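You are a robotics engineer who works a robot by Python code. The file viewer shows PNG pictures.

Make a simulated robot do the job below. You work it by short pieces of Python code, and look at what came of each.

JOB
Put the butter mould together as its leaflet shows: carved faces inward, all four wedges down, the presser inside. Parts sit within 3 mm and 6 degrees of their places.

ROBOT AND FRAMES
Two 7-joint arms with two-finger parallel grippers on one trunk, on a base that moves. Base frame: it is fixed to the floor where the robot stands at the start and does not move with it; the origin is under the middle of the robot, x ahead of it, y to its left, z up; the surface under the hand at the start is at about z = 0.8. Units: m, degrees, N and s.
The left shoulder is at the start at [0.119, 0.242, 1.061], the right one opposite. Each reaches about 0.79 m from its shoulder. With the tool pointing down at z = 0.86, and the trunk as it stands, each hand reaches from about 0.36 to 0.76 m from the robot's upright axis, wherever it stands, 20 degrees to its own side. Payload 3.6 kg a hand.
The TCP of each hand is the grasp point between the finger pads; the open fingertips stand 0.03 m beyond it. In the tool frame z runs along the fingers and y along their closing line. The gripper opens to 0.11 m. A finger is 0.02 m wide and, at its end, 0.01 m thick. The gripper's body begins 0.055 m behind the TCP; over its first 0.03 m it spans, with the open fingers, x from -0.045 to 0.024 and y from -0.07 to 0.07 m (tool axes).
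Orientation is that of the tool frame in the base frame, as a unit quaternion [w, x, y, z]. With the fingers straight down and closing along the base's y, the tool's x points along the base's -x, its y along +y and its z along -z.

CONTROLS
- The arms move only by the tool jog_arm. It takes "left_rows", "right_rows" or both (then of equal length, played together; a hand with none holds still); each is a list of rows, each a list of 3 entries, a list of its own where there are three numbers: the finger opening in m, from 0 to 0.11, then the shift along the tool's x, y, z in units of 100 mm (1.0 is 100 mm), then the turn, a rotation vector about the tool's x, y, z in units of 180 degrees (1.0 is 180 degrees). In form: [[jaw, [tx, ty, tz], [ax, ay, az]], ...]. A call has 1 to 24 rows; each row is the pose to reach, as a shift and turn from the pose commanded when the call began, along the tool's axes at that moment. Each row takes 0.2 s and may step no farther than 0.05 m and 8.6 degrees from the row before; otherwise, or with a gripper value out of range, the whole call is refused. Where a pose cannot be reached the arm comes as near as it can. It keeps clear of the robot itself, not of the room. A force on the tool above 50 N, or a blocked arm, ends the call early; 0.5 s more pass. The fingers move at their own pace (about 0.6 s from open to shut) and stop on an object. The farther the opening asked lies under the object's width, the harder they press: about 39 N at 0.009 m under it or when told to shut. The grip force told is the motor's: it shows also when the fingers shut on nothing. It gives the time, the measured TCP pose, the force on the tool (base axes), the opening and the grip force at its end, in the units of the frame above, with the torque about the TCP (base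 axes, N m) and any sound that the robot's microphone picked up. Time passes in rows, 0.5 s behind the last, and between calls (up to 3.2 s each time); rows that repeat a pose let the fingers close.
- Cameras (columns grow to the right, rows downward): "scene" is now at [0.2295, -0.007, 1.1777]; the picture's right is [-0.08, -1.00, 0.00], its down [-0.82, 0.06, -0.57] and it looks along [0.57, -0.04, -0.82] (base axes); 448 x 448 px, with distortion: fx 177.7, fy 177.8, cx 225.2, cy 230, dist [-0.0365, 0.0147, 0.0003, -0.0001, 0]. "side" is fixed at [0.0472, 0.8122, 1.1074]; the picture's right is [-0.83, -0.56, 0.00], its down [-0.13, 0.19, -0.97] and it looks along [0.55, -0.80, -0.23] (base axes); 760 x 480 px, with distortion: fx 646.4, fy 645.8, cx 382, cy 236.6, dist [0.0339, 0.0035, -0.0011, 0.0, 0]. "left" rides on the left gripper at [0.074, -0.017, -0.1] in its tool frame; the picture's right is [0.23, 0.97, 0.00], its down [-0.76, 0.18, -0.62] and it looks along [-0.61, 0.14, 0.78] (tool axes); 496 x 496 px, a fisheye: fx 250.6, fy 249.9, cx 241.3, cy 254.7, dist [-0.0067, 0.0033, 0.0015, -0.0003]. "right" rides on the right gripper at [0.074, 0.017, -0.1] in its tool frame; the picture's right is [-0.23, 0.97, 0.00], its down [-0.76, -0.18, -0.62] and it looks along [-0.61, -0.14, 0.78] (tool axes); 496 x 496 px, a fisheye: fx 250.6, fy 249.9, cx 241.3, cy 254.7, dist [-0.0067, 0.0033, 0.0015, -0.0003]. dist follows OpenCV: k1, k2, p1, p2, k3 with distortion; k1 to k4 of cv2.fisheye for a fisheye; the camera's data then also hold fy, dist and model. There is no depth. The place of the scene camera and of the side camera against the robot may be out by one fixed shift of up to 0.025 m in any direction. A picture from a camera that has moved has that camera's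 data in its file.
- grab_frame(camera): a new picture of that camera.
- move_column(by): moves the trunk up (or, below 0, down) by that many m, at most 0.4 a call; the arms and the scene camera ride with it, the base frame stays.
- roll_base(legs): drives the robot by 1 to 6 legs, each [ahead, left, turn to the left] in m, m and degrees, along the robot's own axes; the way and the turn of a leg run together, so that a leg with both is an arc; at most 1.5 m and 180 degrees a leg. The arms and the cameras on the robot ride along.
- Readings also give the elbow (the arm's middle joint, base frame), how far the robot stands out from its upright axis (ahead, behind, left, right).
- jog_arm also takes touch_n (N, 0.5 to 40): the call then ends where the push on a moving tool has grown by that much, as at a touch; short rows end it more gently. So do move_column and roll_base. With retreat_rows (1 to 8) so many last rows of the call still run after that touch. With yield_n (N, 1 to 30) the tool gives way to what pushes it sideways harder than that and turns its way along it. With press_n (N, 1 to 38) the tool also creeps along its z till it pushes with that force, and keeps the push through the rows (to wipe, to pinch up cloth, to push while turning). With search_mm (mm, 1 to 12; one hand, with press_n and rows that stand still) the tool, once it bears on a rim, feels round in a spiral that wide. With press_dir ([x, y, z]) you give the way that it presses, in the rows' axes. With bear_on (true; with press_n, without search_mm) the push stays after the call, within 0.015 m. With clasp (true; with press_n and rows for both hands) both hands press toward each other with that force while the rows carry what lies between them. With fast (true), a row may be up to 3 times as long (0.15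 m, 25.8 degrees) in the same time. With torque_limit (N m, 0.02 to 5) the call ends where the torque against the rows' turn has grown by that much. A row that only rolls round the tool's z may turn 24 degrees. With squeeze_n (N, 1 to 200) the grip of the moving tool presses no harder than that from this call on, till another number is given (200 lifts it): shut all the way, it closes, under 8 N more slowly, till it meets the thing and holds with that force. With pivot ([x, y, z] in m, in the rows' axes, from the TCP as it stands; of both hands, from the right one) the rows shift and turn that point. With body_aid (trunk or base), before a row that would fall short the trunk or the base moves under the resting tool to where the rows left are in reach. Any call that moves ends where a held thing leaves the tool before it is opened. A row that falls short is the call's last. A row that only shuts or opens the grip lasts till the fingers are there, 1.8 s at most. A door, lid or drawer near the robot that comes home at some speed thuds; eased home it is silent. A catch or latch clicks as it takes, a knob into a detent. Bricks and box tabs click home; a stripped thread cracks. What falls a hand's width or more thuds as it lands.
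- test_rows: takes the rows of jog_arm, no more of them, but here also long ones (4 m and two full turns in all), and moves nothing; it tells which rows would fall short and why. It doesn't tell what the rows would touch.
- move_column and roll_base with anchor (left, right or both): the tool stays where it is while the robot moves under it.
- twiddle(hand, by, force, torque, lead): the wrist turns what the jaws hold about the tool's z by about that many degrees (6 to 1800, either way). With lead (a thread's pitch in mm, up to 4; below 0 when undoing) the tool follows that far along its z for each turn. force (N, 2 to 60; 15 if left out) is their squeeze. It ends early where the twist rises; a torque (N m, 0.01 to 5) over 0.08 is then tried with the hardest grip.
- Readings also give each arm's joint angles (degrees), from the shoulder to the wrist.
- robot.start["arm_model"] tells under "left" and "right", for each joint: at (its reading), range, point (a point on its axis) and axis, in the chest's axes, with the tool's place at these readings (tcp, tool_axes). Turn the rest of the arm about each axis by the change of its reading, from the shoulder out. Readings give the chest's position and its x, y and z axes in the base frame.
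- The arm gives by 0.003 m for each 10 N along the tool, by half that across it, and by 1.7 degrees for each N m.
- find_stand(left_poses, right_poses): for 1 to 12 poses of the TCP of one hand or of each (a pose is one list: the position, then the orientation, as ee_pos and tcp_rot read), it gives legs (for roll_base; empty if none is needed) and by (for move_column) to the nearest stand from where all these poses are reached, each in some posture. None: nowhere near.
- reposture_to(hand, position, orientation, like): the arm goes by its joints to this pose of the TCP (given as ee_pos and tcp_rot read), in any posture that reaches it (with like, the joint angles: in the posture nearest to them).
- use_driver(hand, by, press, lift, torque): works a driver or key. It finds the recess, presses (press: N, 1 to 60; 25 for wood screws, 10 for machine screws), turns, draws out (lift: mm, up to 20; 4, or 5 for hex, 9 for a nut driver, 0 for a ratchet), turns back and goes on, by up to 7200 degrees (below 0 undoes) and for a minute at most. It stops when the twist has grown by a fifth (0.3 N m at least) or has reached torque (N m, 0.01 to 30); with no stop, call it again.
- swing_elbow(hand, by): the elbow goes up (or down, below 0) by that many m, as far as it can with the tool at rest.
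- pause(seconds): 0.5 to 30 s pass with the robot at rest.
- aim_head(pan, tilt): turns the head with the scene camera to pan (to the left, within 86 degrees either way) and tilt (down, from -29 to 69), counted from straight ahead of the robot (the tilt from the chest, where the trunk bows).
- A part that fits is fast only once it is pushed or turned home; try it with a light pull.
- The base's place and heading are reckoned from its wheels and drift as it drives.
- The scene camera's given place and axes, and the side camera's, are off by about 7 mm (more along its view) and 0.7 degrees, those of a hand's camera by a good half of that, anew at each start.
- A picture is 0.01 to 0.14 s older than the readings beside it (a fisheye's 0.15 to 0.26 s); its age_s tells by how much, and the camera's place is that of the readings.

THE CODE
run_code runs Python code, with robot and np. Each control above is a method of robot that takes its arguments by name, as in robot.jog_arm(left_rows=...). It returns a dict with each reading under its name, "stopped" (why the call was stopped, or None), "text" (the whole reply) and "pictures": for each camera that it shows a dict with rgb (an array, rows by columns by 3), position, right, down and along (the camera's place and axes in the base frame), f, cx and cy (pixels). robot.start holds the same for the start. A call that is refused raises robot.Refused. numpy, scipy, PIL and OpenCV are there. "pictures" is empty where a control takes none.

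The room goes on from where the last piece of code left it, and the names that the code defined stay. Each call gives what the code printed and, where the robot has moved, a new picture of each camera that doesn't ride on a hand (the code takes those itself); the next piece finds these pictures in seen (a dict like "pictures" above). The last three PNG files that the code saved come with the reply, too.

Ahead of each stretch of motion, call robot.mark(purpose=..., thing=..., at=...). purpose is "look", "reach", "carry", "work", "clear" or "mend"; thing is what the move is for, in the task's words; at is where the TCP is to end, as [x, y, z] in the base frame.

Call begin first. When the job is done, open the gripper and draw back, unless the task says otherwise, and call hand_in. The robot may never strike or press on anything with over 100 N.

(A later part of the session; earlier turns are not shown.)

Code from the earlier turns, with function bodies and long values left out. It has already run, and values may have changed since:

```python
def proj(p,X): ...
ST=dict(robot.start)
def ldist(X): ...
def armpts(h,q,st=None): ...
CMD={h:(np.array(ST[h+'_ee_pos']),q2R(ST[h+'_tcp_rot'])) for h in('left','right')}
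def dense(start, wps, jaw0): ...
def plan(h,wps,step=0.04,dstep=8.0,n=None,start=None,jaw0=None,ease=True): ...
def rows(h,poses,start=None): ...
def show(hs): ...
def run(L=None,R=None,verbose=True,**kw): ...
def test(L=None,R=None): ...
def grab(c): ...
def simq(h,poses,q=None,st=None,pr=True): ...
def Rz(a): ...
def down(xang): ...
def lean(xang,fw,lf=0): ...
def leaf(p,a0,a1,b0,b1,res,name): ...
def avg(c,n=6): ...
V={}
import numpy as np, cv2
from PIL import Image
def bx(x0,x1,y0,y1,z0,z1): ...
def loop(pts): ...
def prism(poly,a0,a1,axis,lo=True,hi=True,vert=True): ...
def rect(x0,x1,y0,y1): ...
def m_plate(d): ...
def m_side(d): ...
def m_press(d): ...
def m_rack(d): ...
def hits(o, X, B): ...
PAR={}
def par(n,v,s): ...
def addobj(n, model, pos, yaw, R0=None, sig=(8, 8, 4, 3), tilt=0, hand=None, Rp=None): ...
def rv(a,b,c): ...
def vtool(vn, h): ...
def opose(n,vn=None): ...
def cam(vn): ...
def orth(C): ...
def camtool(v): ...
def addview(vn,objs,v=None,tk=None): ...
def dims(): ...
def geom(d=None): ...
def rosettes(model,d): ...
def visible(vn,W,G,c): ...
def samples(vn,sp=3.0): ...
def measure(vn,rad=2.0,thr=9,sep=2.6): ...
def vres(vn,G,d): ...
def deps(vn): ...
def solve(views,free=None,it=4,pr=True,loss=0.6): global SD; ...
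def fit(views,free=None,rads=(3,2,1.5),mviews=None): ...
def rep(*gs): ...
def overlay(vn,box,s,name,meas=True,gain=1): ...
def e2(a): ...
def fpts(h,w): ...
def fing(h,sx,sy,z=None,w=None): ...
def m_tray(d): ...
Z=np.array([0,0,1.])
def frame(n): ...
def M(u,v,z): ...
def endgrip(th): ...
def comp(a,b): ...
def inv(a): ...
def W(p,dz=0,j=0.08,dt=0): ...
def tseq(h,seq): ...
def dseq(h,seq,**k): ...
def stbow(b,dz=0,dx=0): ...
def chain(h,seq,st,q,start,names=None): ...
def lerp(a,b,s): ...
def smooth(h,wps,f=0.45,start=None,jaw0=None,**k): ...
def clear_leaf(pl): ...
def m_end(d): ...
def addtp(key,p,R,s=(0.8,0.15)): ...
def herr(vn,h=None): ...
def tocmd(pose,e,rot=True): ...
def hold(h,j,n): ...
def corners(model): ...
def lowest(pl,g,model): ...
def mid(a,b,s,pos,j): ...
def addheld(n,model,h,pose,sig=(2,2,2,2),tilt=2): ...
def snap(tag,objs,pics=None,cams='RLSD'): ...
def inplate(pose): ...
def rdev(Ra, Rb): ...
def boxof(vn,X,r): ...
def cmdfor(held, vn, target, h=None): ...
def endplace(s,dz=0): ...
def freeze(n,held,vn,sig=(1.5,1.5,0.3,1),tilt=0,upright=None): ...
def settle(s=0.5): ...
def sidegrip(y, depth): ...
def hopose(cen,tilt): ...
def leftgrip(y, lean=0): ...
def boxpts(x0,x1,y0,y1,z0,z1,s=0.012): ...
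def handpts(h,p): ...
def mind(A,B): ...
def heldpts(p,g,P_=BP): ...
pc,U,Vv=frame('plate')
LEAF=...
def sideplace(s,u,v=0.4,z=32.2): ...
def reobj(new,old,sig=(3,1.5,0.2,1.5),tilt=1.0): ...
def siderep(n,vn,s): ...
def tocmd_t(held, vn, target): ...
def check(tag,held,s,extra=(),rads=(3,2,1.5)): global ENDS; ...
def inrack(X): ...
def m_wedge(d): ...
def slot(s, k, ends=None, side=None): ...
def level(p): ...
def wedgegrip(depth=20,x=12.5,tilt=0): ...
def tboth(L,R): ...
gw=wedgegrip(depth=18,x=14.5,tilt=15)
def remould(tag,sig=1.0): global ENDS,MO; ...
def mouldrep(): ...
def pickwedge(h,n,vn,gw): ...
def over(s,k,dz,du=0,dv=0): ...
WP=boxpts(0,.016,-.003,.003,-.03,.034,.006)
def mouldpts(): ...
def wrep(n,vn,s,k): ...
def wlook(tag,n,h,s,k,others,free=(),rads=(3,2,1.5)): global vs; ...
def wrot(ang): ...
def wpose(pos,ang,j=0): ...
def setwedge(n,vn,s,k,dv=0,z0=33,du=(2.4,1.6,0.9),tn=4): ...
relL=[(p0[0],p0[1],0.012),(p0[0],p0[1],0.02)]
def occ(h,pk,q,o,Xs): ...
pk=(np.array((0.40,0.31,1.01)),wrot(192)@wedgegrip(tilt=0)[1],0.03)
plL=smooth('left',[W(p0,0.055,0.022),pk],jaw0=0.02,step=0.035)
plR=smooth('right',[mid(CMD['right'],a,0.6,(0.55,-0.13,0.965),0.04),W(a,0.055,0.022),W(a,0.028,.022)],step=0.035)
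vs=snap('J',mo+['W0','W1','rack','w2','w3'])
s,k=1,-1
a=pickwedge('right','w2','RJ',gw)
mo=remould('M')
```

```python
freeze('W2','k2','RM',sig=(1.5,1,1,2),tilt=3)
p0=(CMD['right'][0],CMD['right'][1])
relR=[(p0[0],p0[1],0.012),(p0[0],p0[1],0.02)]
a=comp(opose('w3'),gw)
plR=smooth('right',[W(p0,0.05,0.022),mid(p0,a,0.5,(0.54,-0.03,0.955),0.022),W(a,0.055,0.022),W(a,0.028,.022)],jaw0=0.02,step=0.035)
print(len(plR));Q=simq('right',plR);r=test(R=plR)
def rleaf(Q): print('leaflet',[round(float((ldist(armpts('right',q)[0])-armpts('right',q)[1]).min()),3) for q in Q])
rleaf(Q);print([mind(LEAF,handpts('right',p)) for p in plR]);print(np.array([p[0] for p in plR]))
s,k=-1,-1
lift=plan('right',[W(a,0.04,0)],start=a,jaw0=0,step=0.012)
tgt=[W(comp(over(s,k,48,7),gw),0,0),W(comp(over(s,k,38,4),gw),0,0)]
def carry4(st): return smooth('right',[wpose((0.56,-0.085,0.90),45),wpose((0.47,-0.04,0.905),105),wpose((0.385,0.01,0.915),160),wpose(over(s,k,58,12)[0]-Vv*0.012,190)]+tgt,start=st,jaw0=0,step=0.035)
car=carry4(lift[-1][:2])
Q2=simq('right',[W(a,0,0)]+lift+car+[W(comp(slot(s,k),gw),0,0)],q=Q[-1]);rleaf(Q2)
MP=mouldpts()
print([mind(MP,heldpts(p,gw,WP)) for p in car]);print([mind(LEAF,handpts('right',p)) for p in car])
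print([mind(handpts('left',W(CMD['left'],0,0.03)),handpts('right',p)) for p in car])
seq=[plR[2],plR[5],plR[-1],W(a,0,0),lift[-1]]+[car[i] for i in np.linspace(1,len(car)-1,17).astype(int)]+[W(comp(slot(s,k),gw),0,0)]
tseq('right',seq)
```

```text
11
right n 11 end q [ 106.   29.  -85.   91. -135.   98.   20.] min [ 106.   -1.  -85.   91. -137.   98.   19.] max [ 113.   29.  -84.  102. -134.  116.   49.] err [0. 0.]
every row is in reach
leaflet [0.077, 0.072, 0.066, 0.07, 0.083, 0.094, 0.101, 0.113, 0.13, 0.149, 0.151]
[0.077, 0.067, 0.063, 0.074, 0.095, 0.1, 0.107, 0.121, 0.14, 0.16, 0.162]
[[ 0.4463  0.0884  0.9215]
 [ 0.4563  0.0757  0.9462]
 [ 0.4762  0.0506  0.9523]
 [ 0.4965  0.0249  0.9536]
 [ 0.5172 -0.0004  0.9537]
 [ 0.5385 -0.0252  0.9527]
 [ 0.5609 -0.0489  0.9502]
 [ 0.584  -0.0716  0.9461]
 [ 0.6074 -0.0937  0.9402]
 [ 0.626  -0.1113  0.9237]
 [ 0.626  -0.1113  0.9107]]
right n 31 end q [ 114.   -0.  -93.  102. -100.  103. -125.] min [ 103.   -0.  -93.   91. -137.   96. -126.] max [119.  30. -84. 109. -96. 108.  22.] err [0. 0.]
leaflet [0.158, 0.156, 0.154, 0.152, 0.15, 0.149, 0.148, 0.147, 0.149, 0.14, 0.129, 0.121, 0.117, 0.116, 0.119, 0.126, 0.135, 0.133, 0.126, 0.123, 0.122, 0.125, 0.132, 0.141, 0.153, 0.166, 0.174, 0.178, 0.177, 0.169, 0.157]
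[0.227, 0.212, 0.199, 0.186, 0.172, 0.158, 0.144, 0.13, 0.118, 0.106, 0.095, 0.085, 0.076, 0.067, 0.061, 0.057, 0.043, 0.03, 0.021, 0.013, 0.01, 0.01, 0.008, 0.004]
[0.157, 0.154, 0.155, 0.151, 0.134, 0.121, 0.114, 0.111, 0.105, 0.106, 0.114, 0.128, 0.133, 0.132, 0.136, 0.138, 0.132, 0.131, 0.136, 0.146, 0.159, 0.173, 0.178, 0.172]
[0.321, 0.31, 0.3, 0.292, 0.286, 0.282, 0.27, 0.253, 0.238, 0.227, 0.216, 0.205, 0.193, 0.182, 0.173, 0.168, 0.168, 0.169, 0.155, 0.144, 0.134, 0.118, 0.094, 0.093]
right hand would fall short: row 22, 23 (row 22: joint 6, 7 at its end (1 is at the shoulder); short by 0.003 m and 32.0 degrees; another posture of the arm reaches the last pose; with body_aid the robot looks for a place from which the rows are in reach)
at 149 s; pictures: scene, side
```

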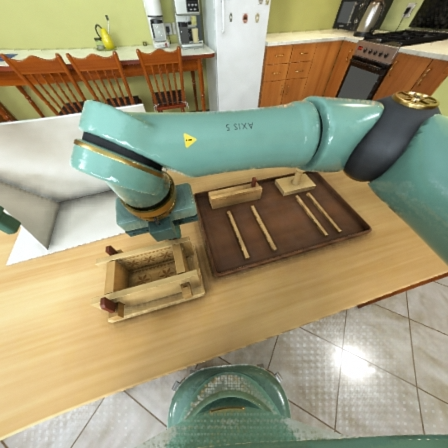

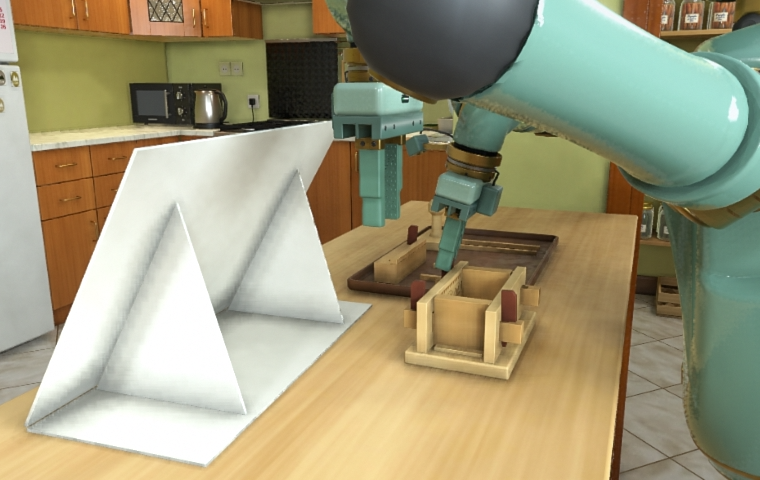

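```python
rows0=rows
def rows(h,pl):
    out=rows0(h,pl);prev=np.zeros(3)
    for r_ in out:
        v=np.array(r_[2],float);n=np.linalg.norm(v)
        if n>0.5:
            alt=v*(1-2/n)
            if np.linalg.norm(alt-prev)<np.linalg.norm(v-prev): v=alt
        r_[2]=[float(x) for x in v];prev=v
    return out
def carry4(st): return smooth('right',[wpose((0.56,-0.085,0.90),45),wpose((0.47,-0.045,0.912),105),wpose((0.375,0.0,0.925),160),wpose(over(s,k,64,16)[0]-Vv*0.012,190)]+tgt,start=st,jaw0=0,step=0.035)
car=carry4(lift[-1][:2]);print([mind(MP,heldpts(p,gw,WP)) for p in car])
seq=[plR[2],plR[5],plR[-1],W(a,0,0),lift[-1]]+[car[i] for i in np.linspace(1,len(car)-1,17).astype(int)]+[W(comp(slot(s,k),gw),0,0)]
tseq('right',seq)
```

```text
[0.227, 0.213, 0.2, 0.188, 0.175, 0.162, 0.149, 0.136, 0.124, 0.113, 0.103, 0.094, 0.085, 0.077, 0.071, 0.068, 0.055, 0.045, 0.036, 0.029, 0.023, 0.018, 0.018, 0.008, 0.004]
every row is in reach
at 149 s; pictures: scene, side
```

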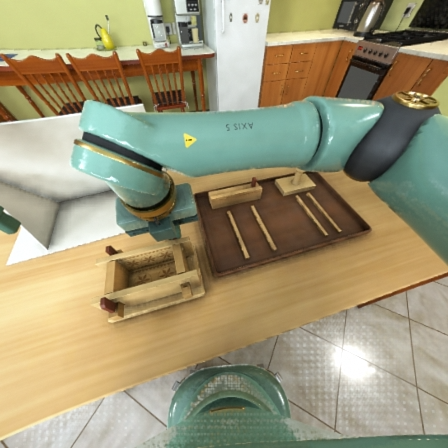

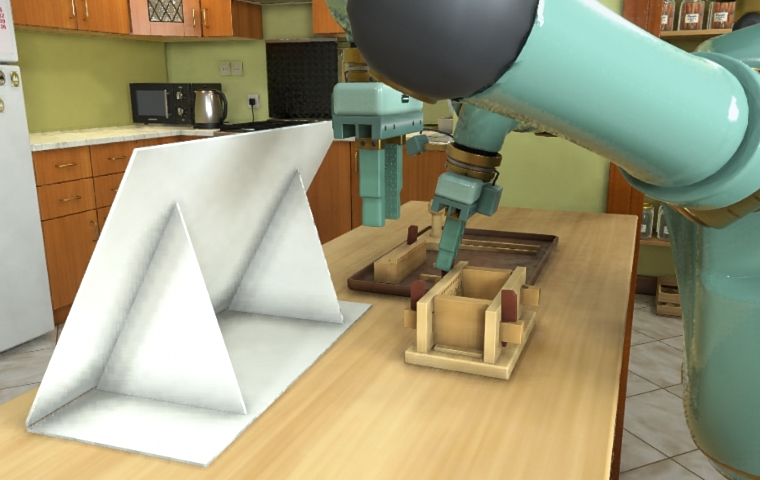

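```python
robot.mark(purpose='clear',thing='third wedge',at=[float(x) for x in plR[1][0]])
r=run(R=relR)
robot.mark(purpose='reach',thing='fourth wedge',at=[float(x) for x in a[0]])
r=run(R=plR);settle()
mo=remould('N')
vs=snap('N',mo+['W0','W1','W2','rack','w3','pr'])
fit(vs,free=['TRN','TLN','SN','w3','W0','W1','W2']+mo,rads=(3,2,1.5)) if False else None
vs=snap('O',mo+['W0','W1','W2','rack','w3','pr'],pics={c:V[c+'N'] for c in 'RLSD'}) if False else snap('O',mo+['W0','W1','W2','rack','w3','pr'])
fit(vs,free=['TRO','TLO','SO','w3','W0','W1','W2']+mo,rads=(3,2,1.5))
mouldrep();rep('w3');wrep('W0',None,1,1);wrep('W1',None,-1,1);wrep('W2',None,1,-1);print(herr('RO')[0]*1000)
overlay('RO',boxof('RO',opose('pr')[0]+Z*0.02,60),8,'a.png')
overlay('LO',boxof('LO',M(0,0,30),90),5,'b.png')
overlay('RO',boxof('RO',opose('w3')[0]+Z*0.02,60),8,'c.png',gain=1.15)
```

```text
t 149.9 ["right joints allow a turn about the tool's z of: [140.0, -240.0]"] chest [0.0993, 0.0001, 1.0673]
right pos [0.4465 0.0887 0.9017] err mm [ 0.2  0.3 -0.2] rot err [-0.   0.1  0. ] F [-0.4, -0.6, -0.7] T [-0.02, 0.0, -0.03] w 0.0193 g 0.1 q [107.6, -1.1, -86.9, 100.1, -138.8, 113.7, 50.4]
t 152.7 ["right joints allow a turn about the tool's z of: [170.0, -200.0]"] chest [0.0993, -0.0, 1.0674]
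right pos [ 0.6242 -0.1107  0.9106] err mm [-1.8  0.6 -0.1] rot err [0.1 0.2 0.1] F [0.8, 0.1, -0.1] T [-0.02, -0.01, 0.02] w 0.0218 g 0.1 q [106.6, 29.3, -85.9, 92.0, -133.7, 97.6, 20.9]
{'RO': (246, 0, 0.17), 'LO': (346, 1, 0.22), 'SO': (327, 3, 0.21), 'DO': (524, 0, 0.24)}
plate [ 1.86  0.26 -0.  ] 12.85
  E1 [ 0.99 63.83 32.32] [-0.2  -0.01  0.  ]
  E2 [  1.53 -62.54  32.38] [0.11 0.31 0.91]
  SF [39.05  0.88 32.2 ] [ 0.04 -0.13  0.25]
  SN [-37.68  -0.32  32.2 ] [ 0.14 -0.2   0.24]
w3 x=622.11(0.8) y=-111.76(0.6) z=837.21(0.3) a=12.58(0.9) b=0.59(0.9) c=-3.43(1.5)
wedge origin (out,v,z) [0.53 0.22 0.2 ] tip [  0.49   0.47 -29.77] rot [0.48 0.07 0.25]
wedge origin (out,v,z) [ 1.24 -0.64  0.  ] tip [  2.29  -0.63 -29.95] rot [ 0.01  2.   -0.21]
wedge origin (out,v,z) [0.2  0.2  0.57] tip [  0.05   0.22 -29.4 ] rot [ 0.04  0.3  -0.94]
[-0.6702 -0.2972 -0.0715]
at 153 s; pictures: scene, side, a.png, b.png, c.png
```

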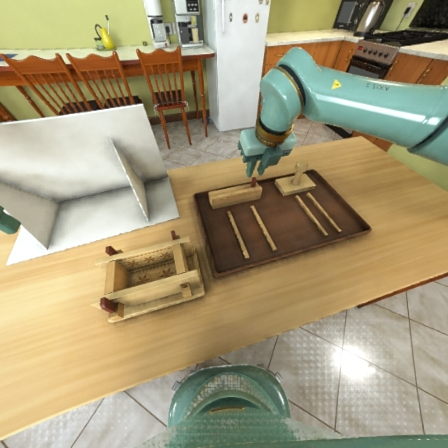

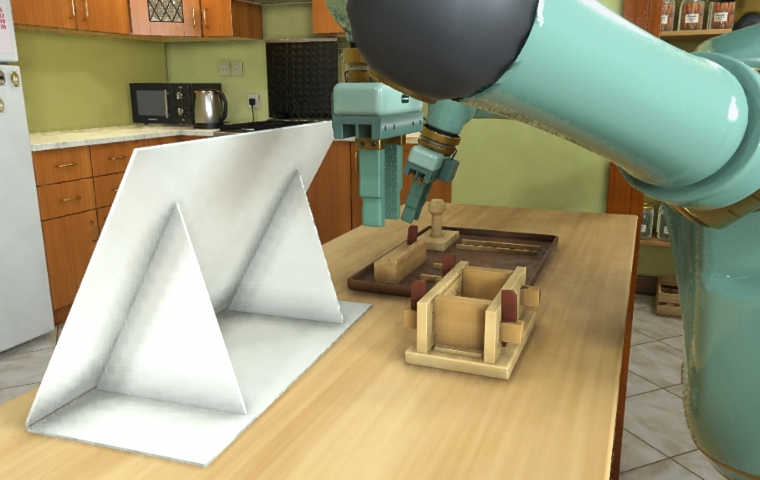

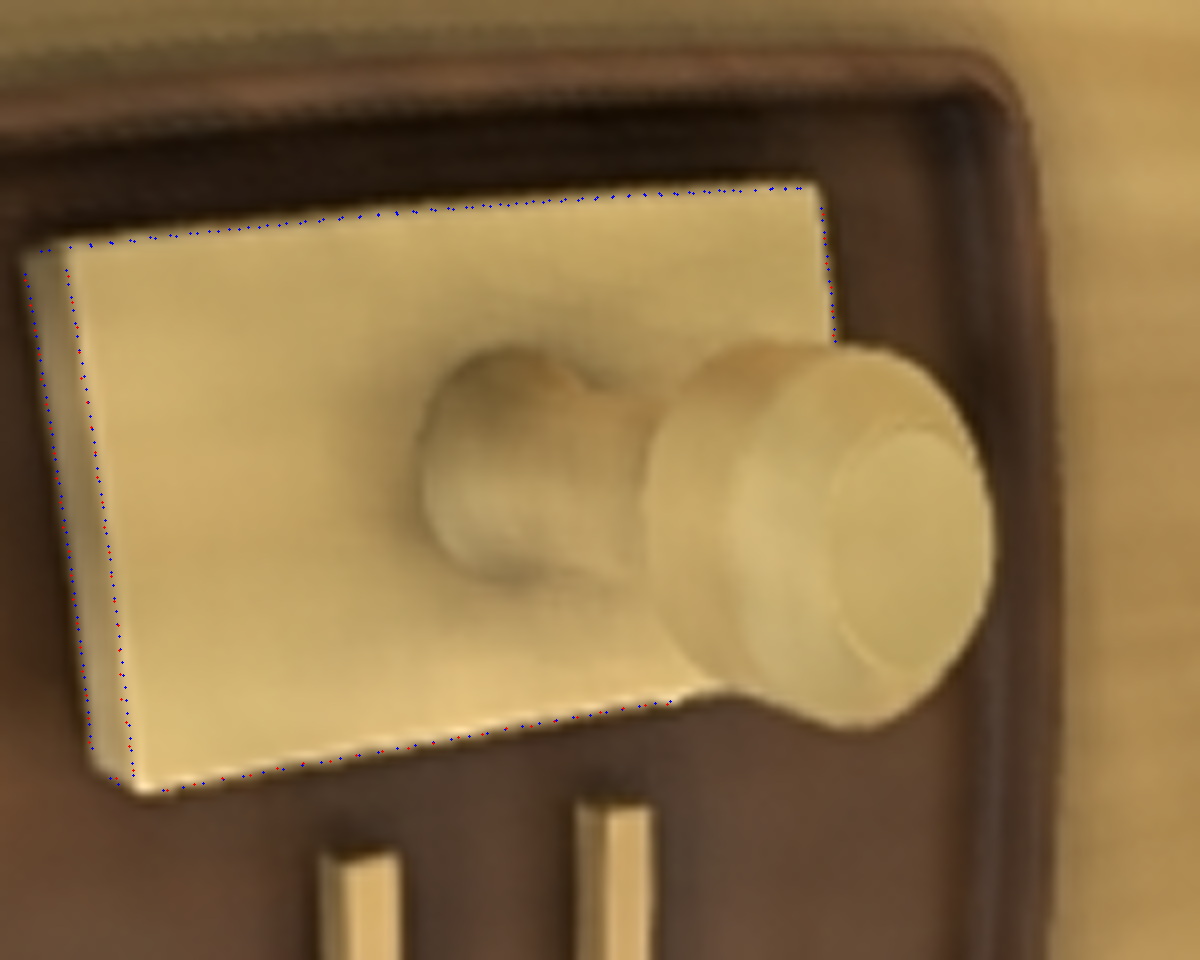

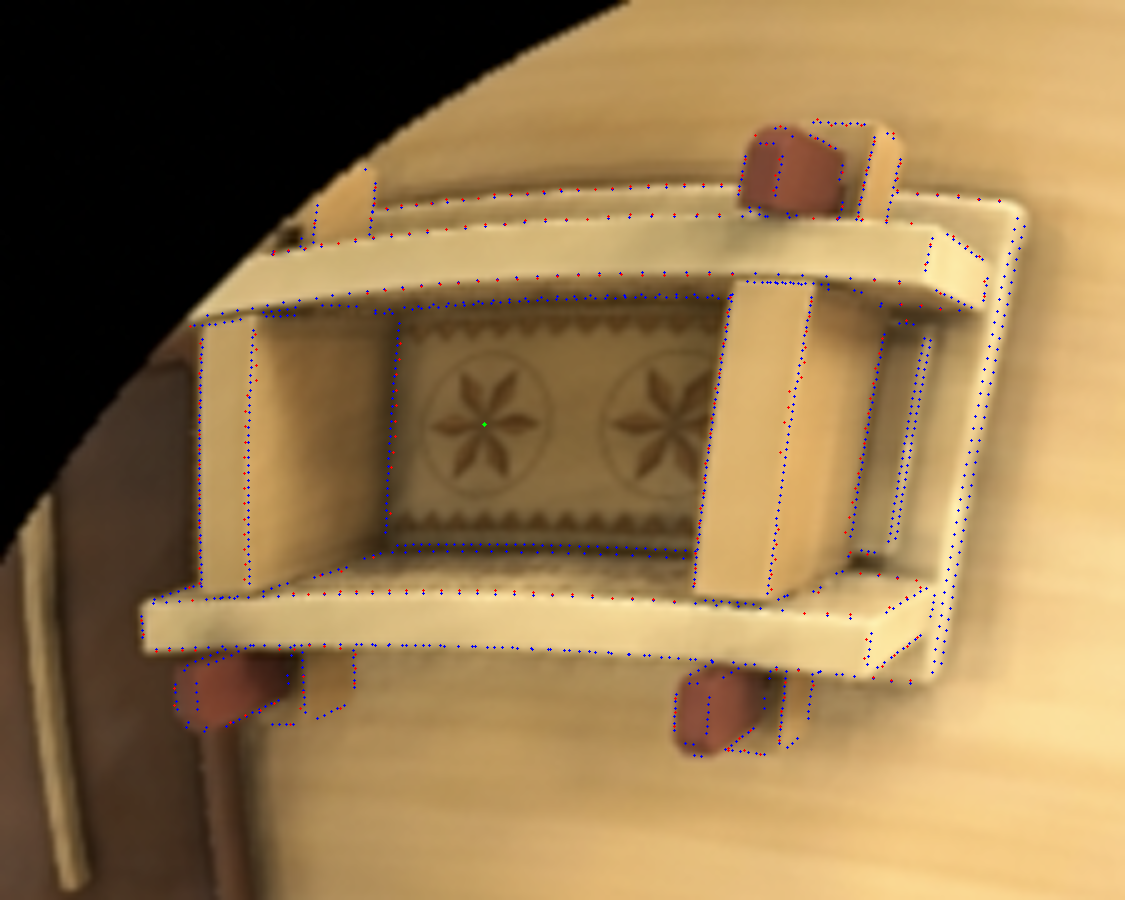

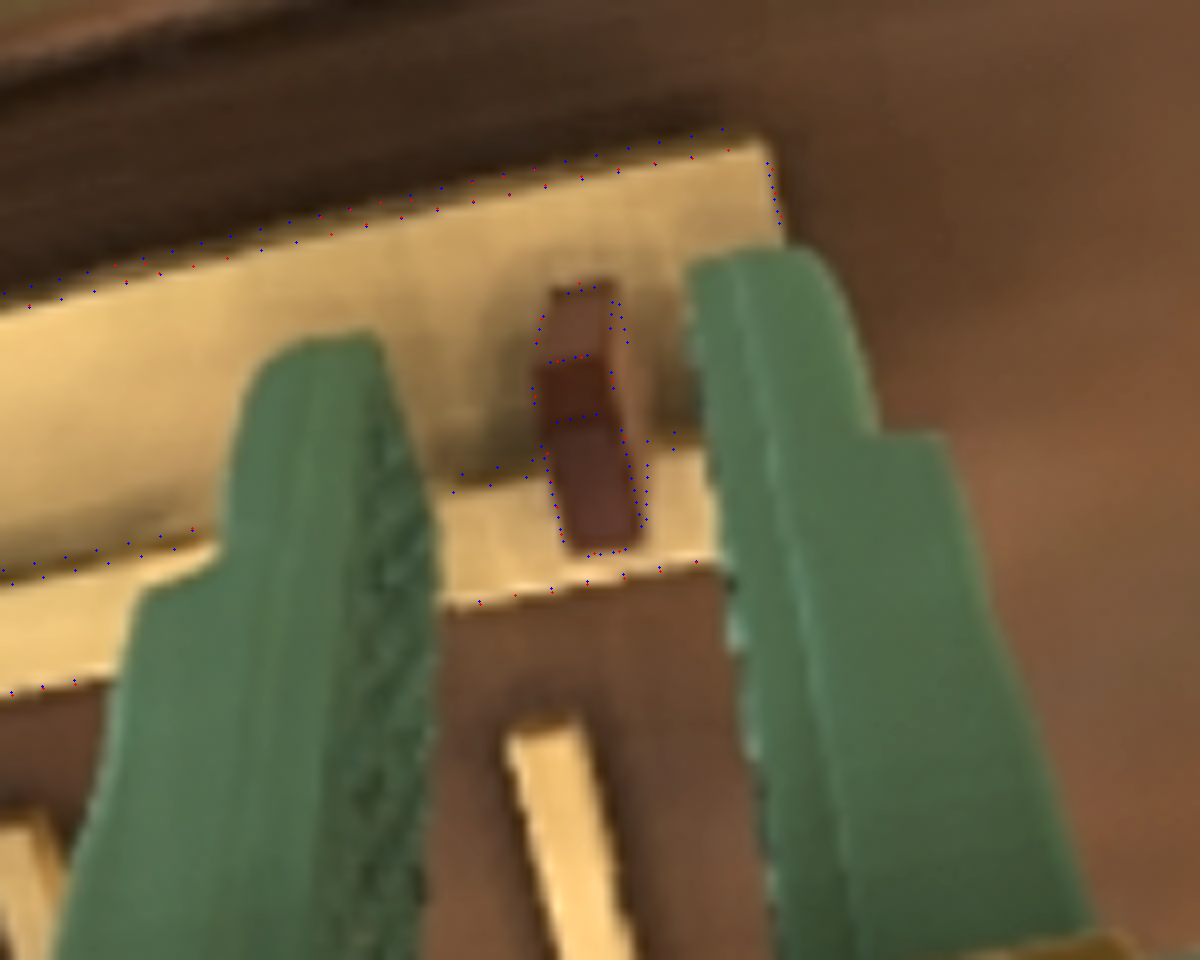

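```python
s,k=-1,-1
a=tocmd(comp(opose('w3'),gw),herr('RO'))
robot.mark(purpose='reach',thing='fourth wedge',at=[float(x) for x in a[0]])
a=pickwedge('right','w3','RO',gw)
if 0.004<ST['right_width']<0.008:
    addheld('k3','wedge','right',inv(gw),sig=(2,0.3,2,0.5),tilt=(0.5,3))
    lift=plan('right',[W(a,0.04,0)],step=0.012)
    tgt=[W(comp(over(s,k,48,8),gw),0,0),W(comp(over(s,k,38,4.5),gw),0,0)]
    car=carry4(lift[-1][:2]);print(len(car))
    robot.mark(purpose='carry',thing='fourth wedge',at=[float(x) for x in comp(slot(s,k),gw)[0]])
    n1=len(lift)+len(car)-24 if len(car)>24 else len(lift)
    r=run(R=lift)
    if not r['stopped'] and ST['right_width']>0.004:
        if len(car)>24: car=smooth('right',[wpose((0.56,-0.085,0.90),45),wpose((0.47,-0.045,0.912),105),wpose((0.375,0.0,0.925),160),wpose(over(s,k,64,16)[0]-Vv*0.012,190)]+tgt,step=0.04,dstep=8.4)
        print(len(car))
        r=run(R=car);settle()
        wlook('Q','k3','right',s,k,['W0','W1','W2'])
```

```text
t 155.0 ["right joints allow a turn about the tool's z of: [170.0, -200.0]"] chest [0.0994, -0.0, 1.0673]
right pos [ 0.6245 -0.1107  0.8824] err mm [-2.3  0.3 -0.2] rot err [0.2 0.2 0.2] F [0.5, 0.7, -0.1] T [0.02, -0.03, -0.03] w 0.0053 g 38.9 q [103.8, 28.9, -86.8, 91.1, -134.7, 95.5, 21.7]
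25
t 156.3 ["right joints allow a turn about the tool's z of: [170.0, -200.0]"] chest [0.0993, -0.0, 1.0674]
right pos [ 0.627  -0.1115  0.9216] err mm [ 0.2 -0.5 -1. ] rot err [0.2 0.2 0.2] F [-0.2, 1.5, -0.7] T [0.03, 0.01, 0.0] w 0.0053 g 38.4 q [108.2, 28.7, -86.0, 90.3, -132.1, 99.1, 19.0]
23
t 161.6 ["right joints allow a turn about the tool's z of: [330.0, -40.0]"] chest [0.0994, -0.0007, 1.0667]
right pos [0.3418 0.0646 0.9402] err mm [-1.   1.  -0.3] rot err [0.3 0.3 0.2] F [-0.5, -0.1, 0.0] T [-0.01, -0.01, -0.03] w 0.0053 g 38.6 q [119.1, 0.0, -90.1, 102.2, -95.4, 105.9, -126.1]
{'RQ': (190, 0, 0.26), 'LQ': (316, 1, 0.24), 'SQ': (105, 0, 0.18), 'DQ': (426, 0, 0.19)}
k3 x=-17.36(0.7) y=0.03(0.3) z=41.60(1.6) a=0.02(0.5) b=0.01(0.5) c=0.97(1.5)
wedge origin (out,v,z) [ 5.    1.62 38.28] tip [5.65 1.78 8.32] rot [0.32 1.24 0.1 ]
herr [ 0.1052  1.4456 -0.0308]
at 162 s; pictures: scene, side, a.png, b.png, c.png
```

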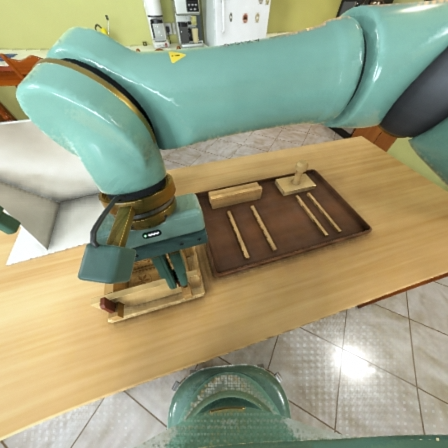

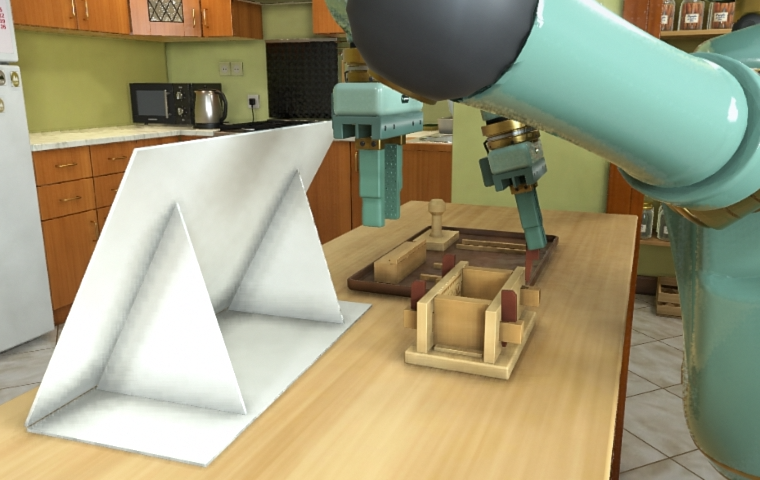

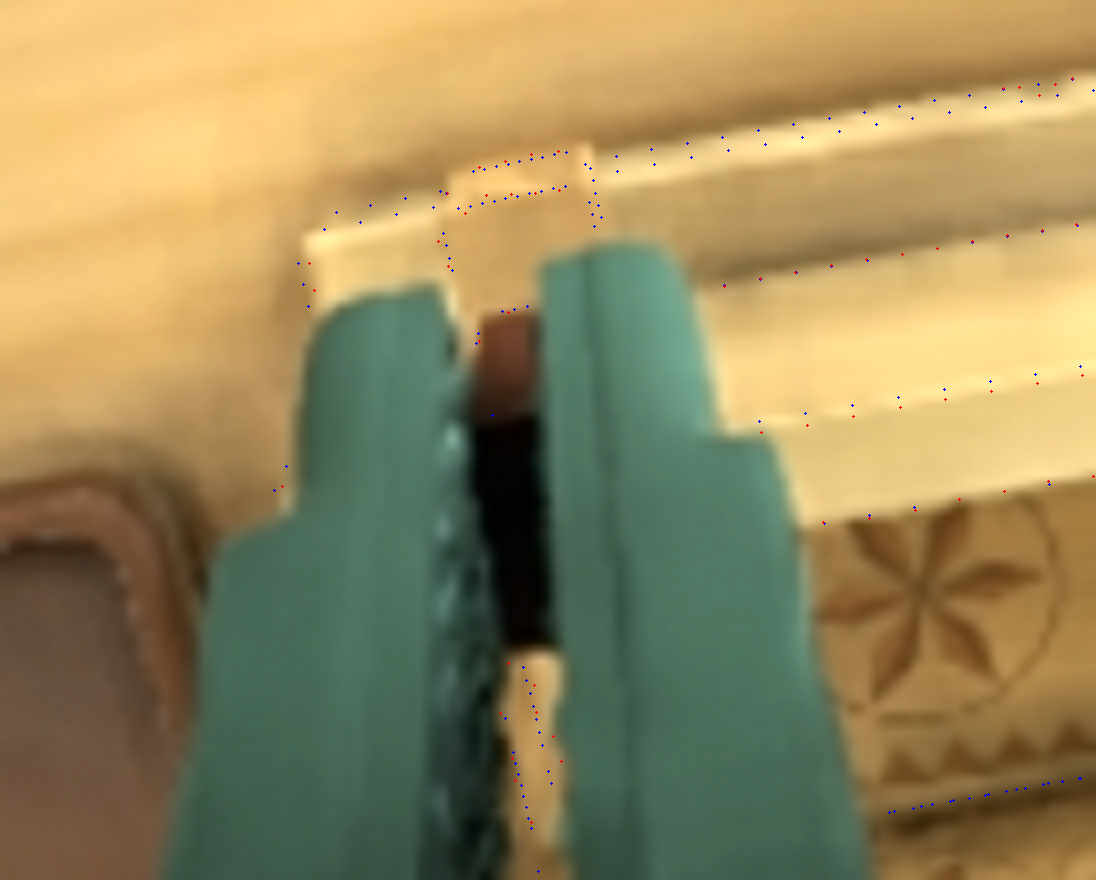

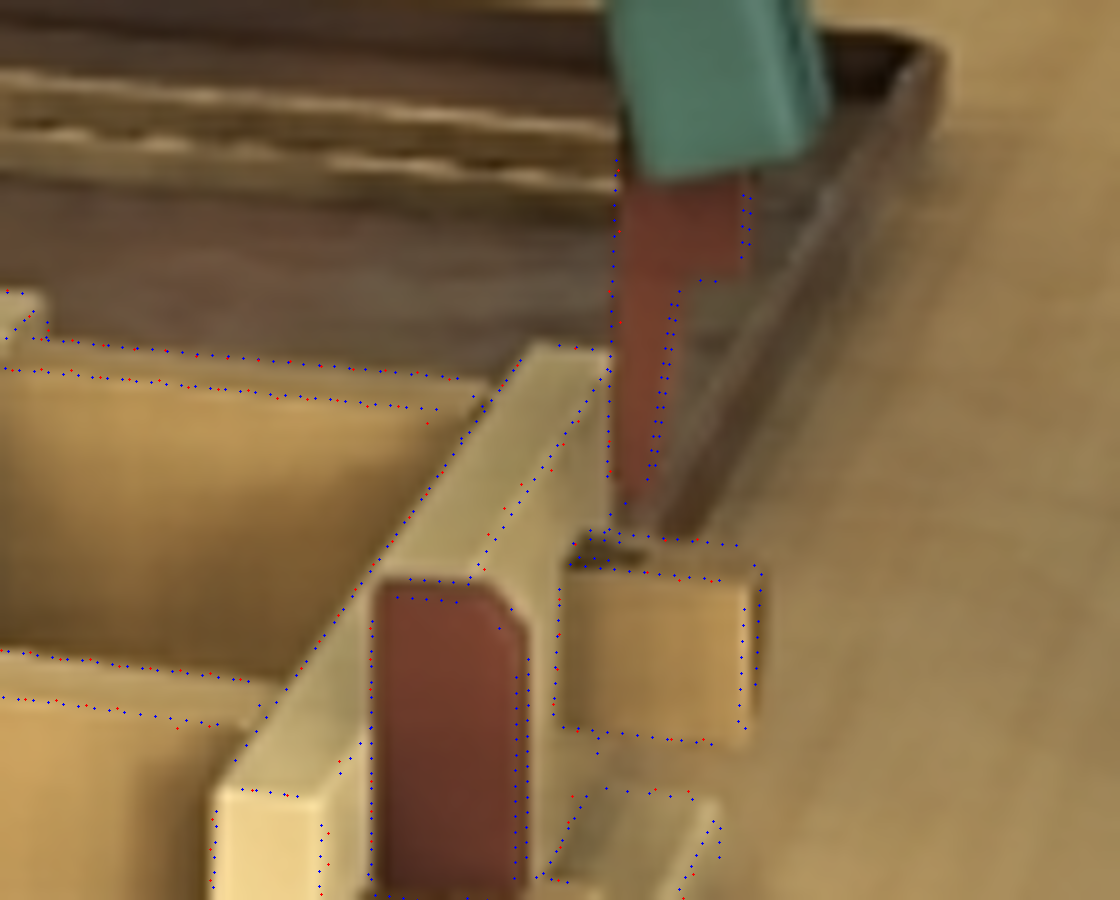

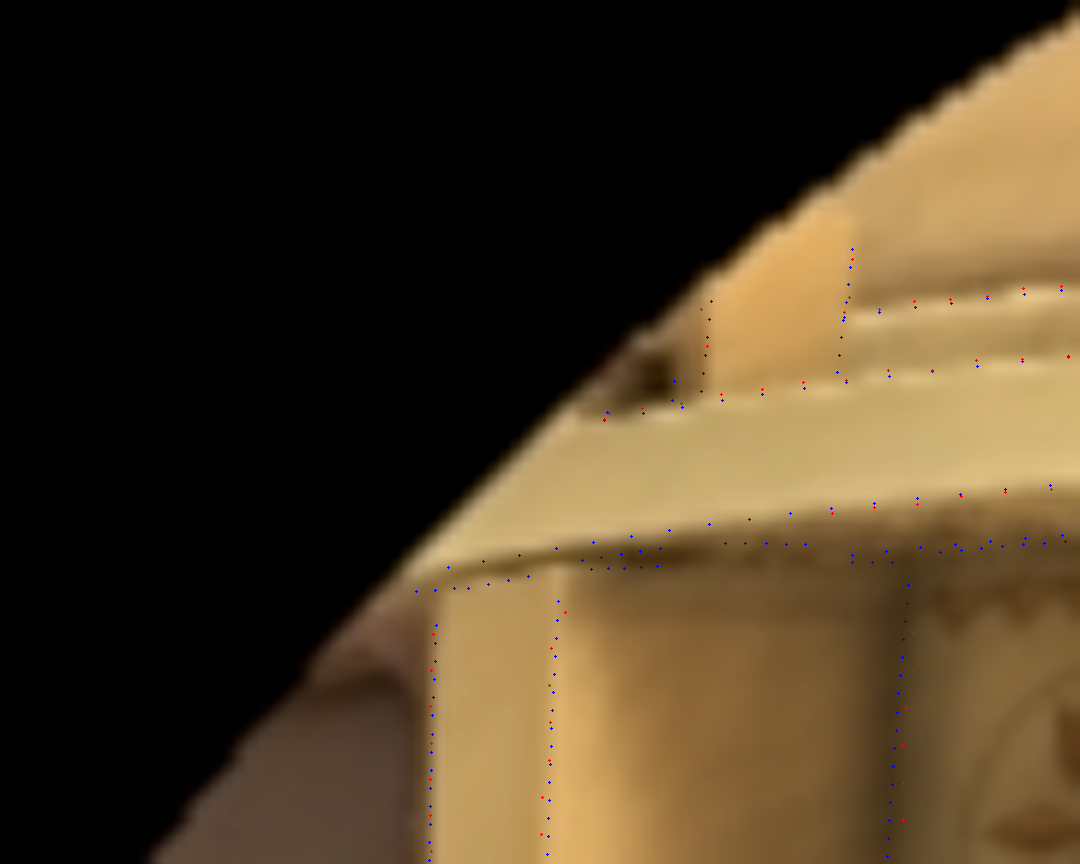

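```python
robot.mark(purpose='work',thing='fourth wedge',at=[float(x) for x in comp(slot(s,k),inv(opose('k3')))[0]])
setwedge('k3','RQ',s,k,dv=0.2,z0=34,du=(2.5,1.7,1.1))
mo=remould('T')
wlook('T','k3','right',s,k,['W0','W1','W2'],free=mo);mouldrep()
```

```text
STOPPED stopped in row 13 (right hand): the force on the tool changed by as much as was asked; the commanded pose now lies on the row's line, as far along as the tool got
t 165.5 ["right joints allow a turn about the tool's z of: [330.0, -50.0]", "stopped in row 13 (right hand): the force on the tool changed by as much as was asked; the commanded pose now lies on the row's line, as far along as the tool got"] chest [0.0992, -0.0008, 1.0667]
right pos [0.3455 0.063  0.9016] err mm [0. 0. 0.] rot err [0. 0. 0.] F [-0.9, -0.3, 1.9] T [0.02, 0.02, 0.01] w 0.0053 g 39.0 q [115.7, -0.4, -93.9, 103.3, -98.8, 101.9, -123.8]
mean [-0.24, 0.33, 0.97] above aim [-1.7472  0.7492  2.5065]
{'RT': (269, 0, 0.18), 'LT': (314, 1, 0.25), 'ST': (88, 0, 0.2), 'DT': (417, 0, 0.19)}
k3 x=-17.34(0.6) y=-0.01(0.3) z=41.49(0.9) a=-0.00(0.5) b=0.01(0.5) c=1.07(1.7)
wedge origin (out,v,z) [ 0.74 -0.03  0.54] tip [  0.88  -0.06 -29.43] rot [-0.07  0.26  0.07]
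herr [0.2284 0.9881 0.8063]
plate [ 1.71  0.23 -0.  ] 12.82
  E1 [ 0.9  63.59 32.22] [-0.15 -0.14  0.13]
  E2 [  0.85 -62.78  32.27] [0.26 0.14 0.93]
  SF [39.18  0.87 32.26] [ 0.09 -0.15  0.26]
  SN [-37.4   -0.34  32.21] [ 0.12 -0.04  0.34]
at 166 s; pictures: scene, side, a.png, b.png, c.png
```

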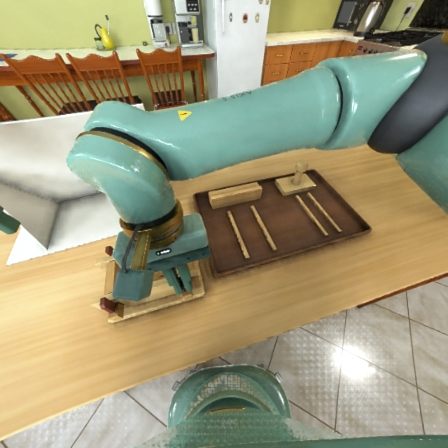

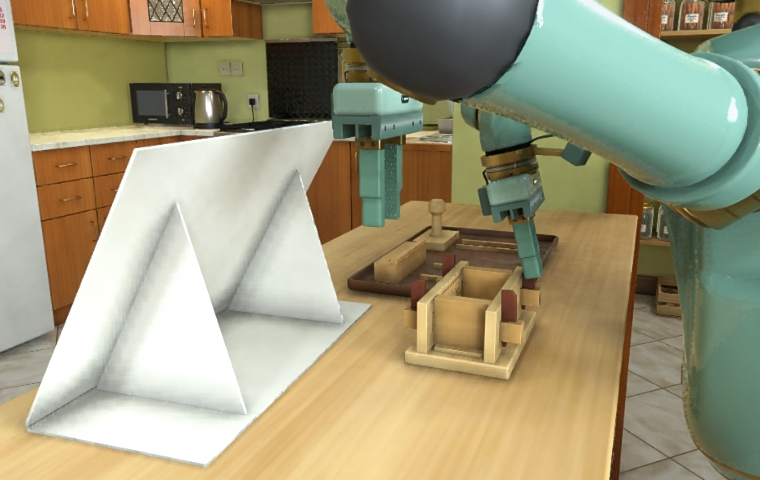

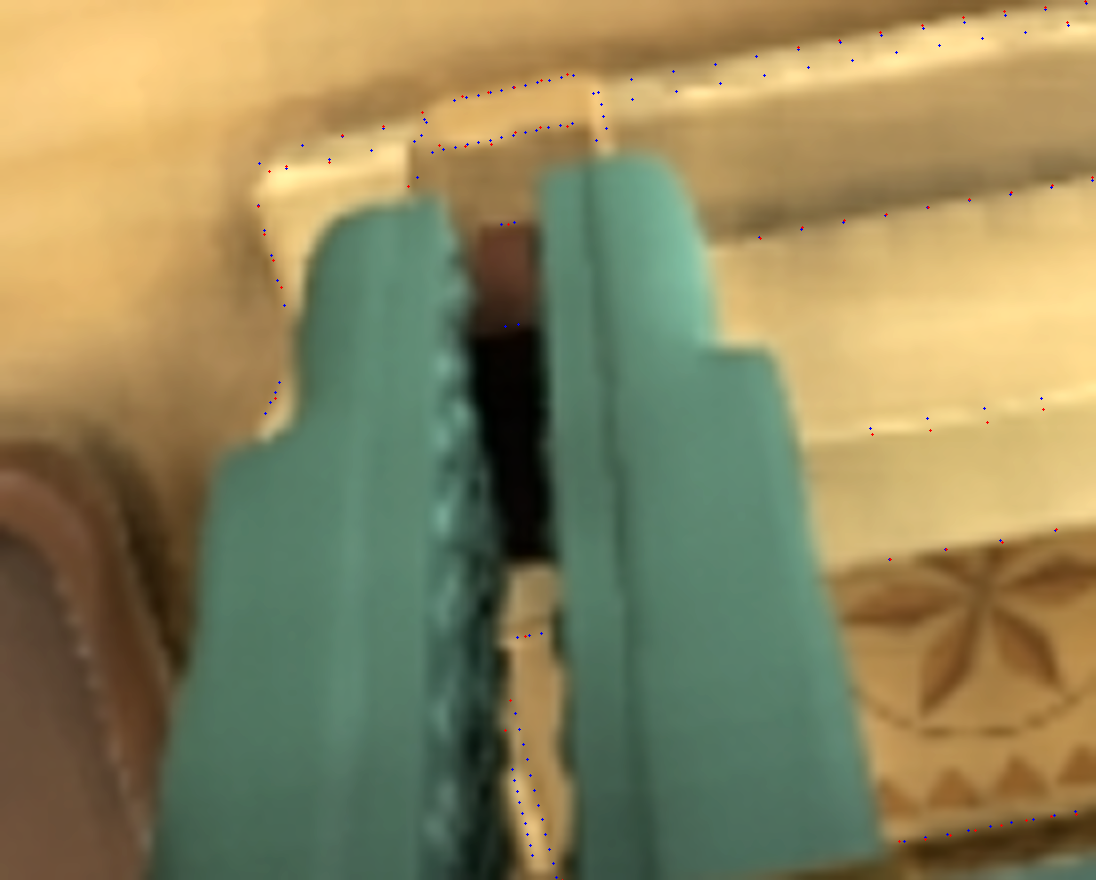

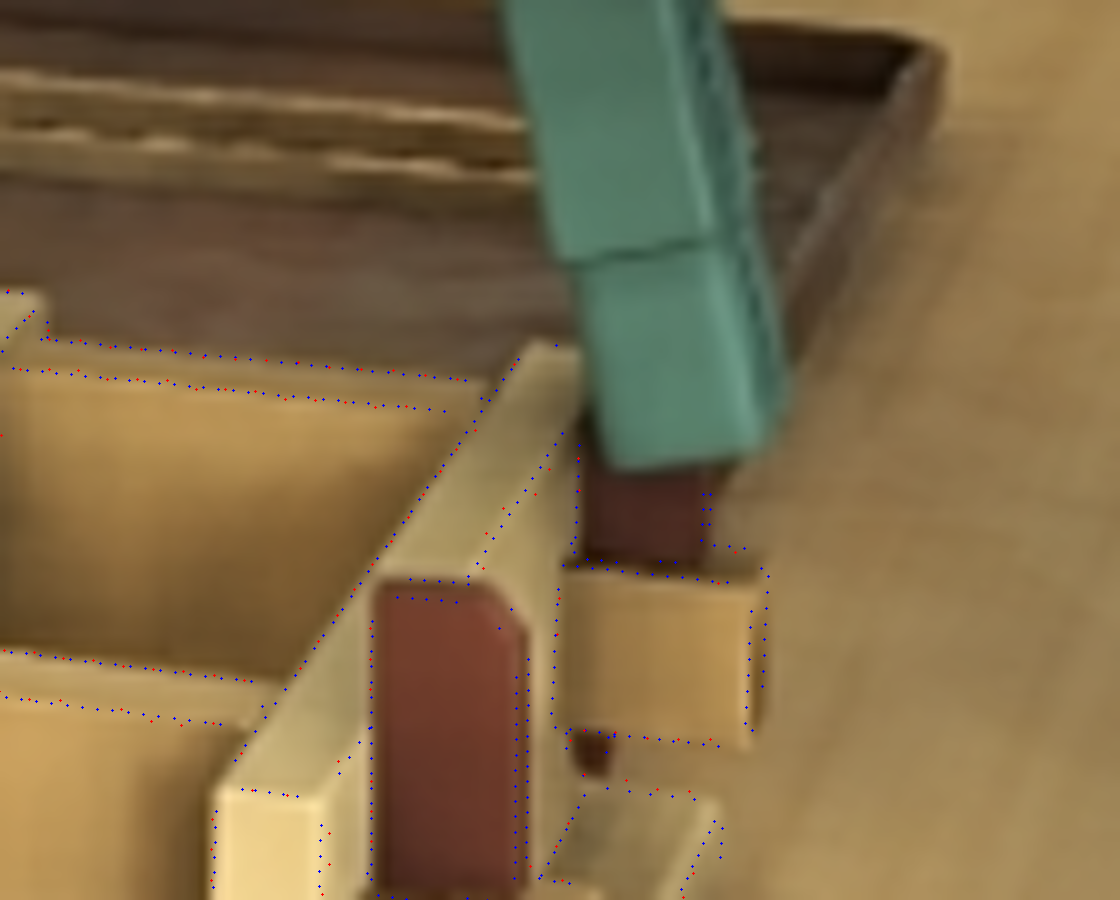

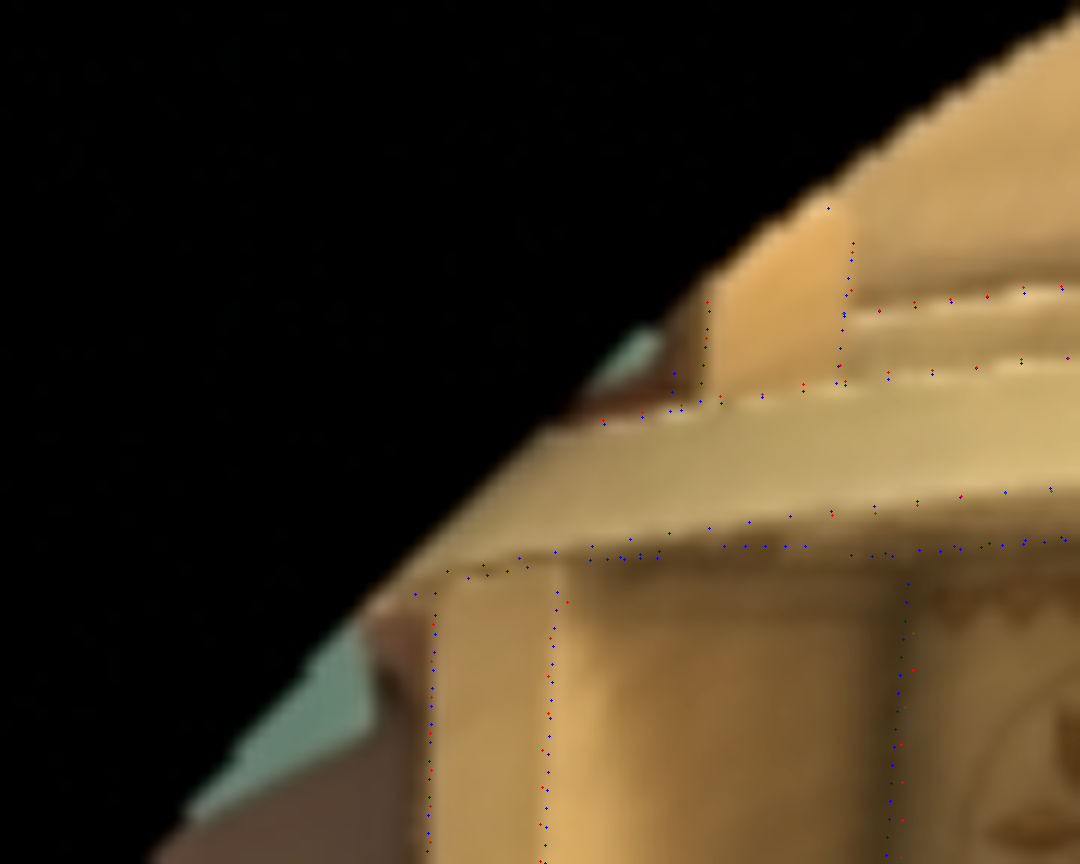

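```python
print(geom()['press'], opose('pr'), PAR['pr.a'])
def ringov(vn,rings,name,r=45,sc=10,c0=None):
    t=opose('pr')[0] if c0 is None else c0
    box=boxof(vn,t+Z*0.03,r);x0,y0,x1,y1=box
    im=cv2.resize(V[vn]['rgb'][y0:y1,x0:x1].astype(np.uint8),None,fx=sc,fy=sc,interpolation=cv2.INTER_CUBIC).copy()
    th=np.linspace(0,2*np.pi,48,endpoint=False)
    for rr,zz in rings:
        X=t+np.c_[rr*np.cos(th),rr*np.sin(th),zz+0*th]/1000
        for u in proj(cam(vn),X): cv2.circle(im,(int((u[0]-x0+.5)*sc),int((u[1]-y0+.5)*sc)),1,(0,0,255),-1)
    Image.fromarray(im).save(name)
rings=[(11,0),(16,47),(16,60),(9,67)]
ringov('RO',rings,'a.png',55,8);ringov('DO',rings,'b.png',36,13);ringov('SO',rings,'c.png',26,18)
```

```text
([array([[-30.6801, -53.9657, -14.4095],
       [ 30.6801,  53.9657,   0.    ]]), array([[-9., -9.,  0.],
       [ 9.,  9., 45.]]), array([[-15., -15.,  42.],
       [ 15.,  15.,  70.]])], array([[[-30.6801, -53.9657,   0.    ],
        [ 30.6801, -53.9657,   0.    ]],

       [[ 30.6801, -53.9657,   0.    ],
        [ 30.6801,  53.9657,   0.    ]],

       [[ 30.6801,  53.9657,   0.    ],
        [-30.6801,  53.9657,   0.    ]],

       [[-30.6801,  53.9657,   0.    ],
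        [-30.6801, -53.9657,   0.    ]],

       [[-30.6801, -53.9657, -14.4095],
        [ 30.6801, -53.9657, -14.4095]],

       [[ 30.6801, -53.9657, -14.4095],
        [ 30.6801,  53.9657, -14.4095]],

       [[ 30.6801,  53.9657, -14.4095],
        [-30.6801,  53.9657, -14.4095]],

       [[-30.6801,  53.9657, -14.4095],
        [-30.6801, -53.9657, -14.4095]],

       [[-30.6801, -53.9657, -14.4095],
        [-30.6801, -53.9657,   0.    ]],

       [[ 30.6801, -53.9657, -14.4095],
        [ 30.6801, -53.9657,   0.    ]],

       [[ 30.6801,  53.9657, -14.4095],
        [ 30.6801,  53.9657,   0.    ]],

       [[-30.6801,  53.9657, -14.4095],
        [-30.6801,  53.9657,   0.    ]]])) (array([ 0.6622, -0.252 ,  0.8203]), array([[ 0.9751, -0.2219,  0.    ],
       [ 0.2219,  0.9751,  0.    ],
       [ 0.    ,  0.    ,  1.    ]])) 12.820632843634636
at 166 s; pictures: a.png, b.png, c.png
```

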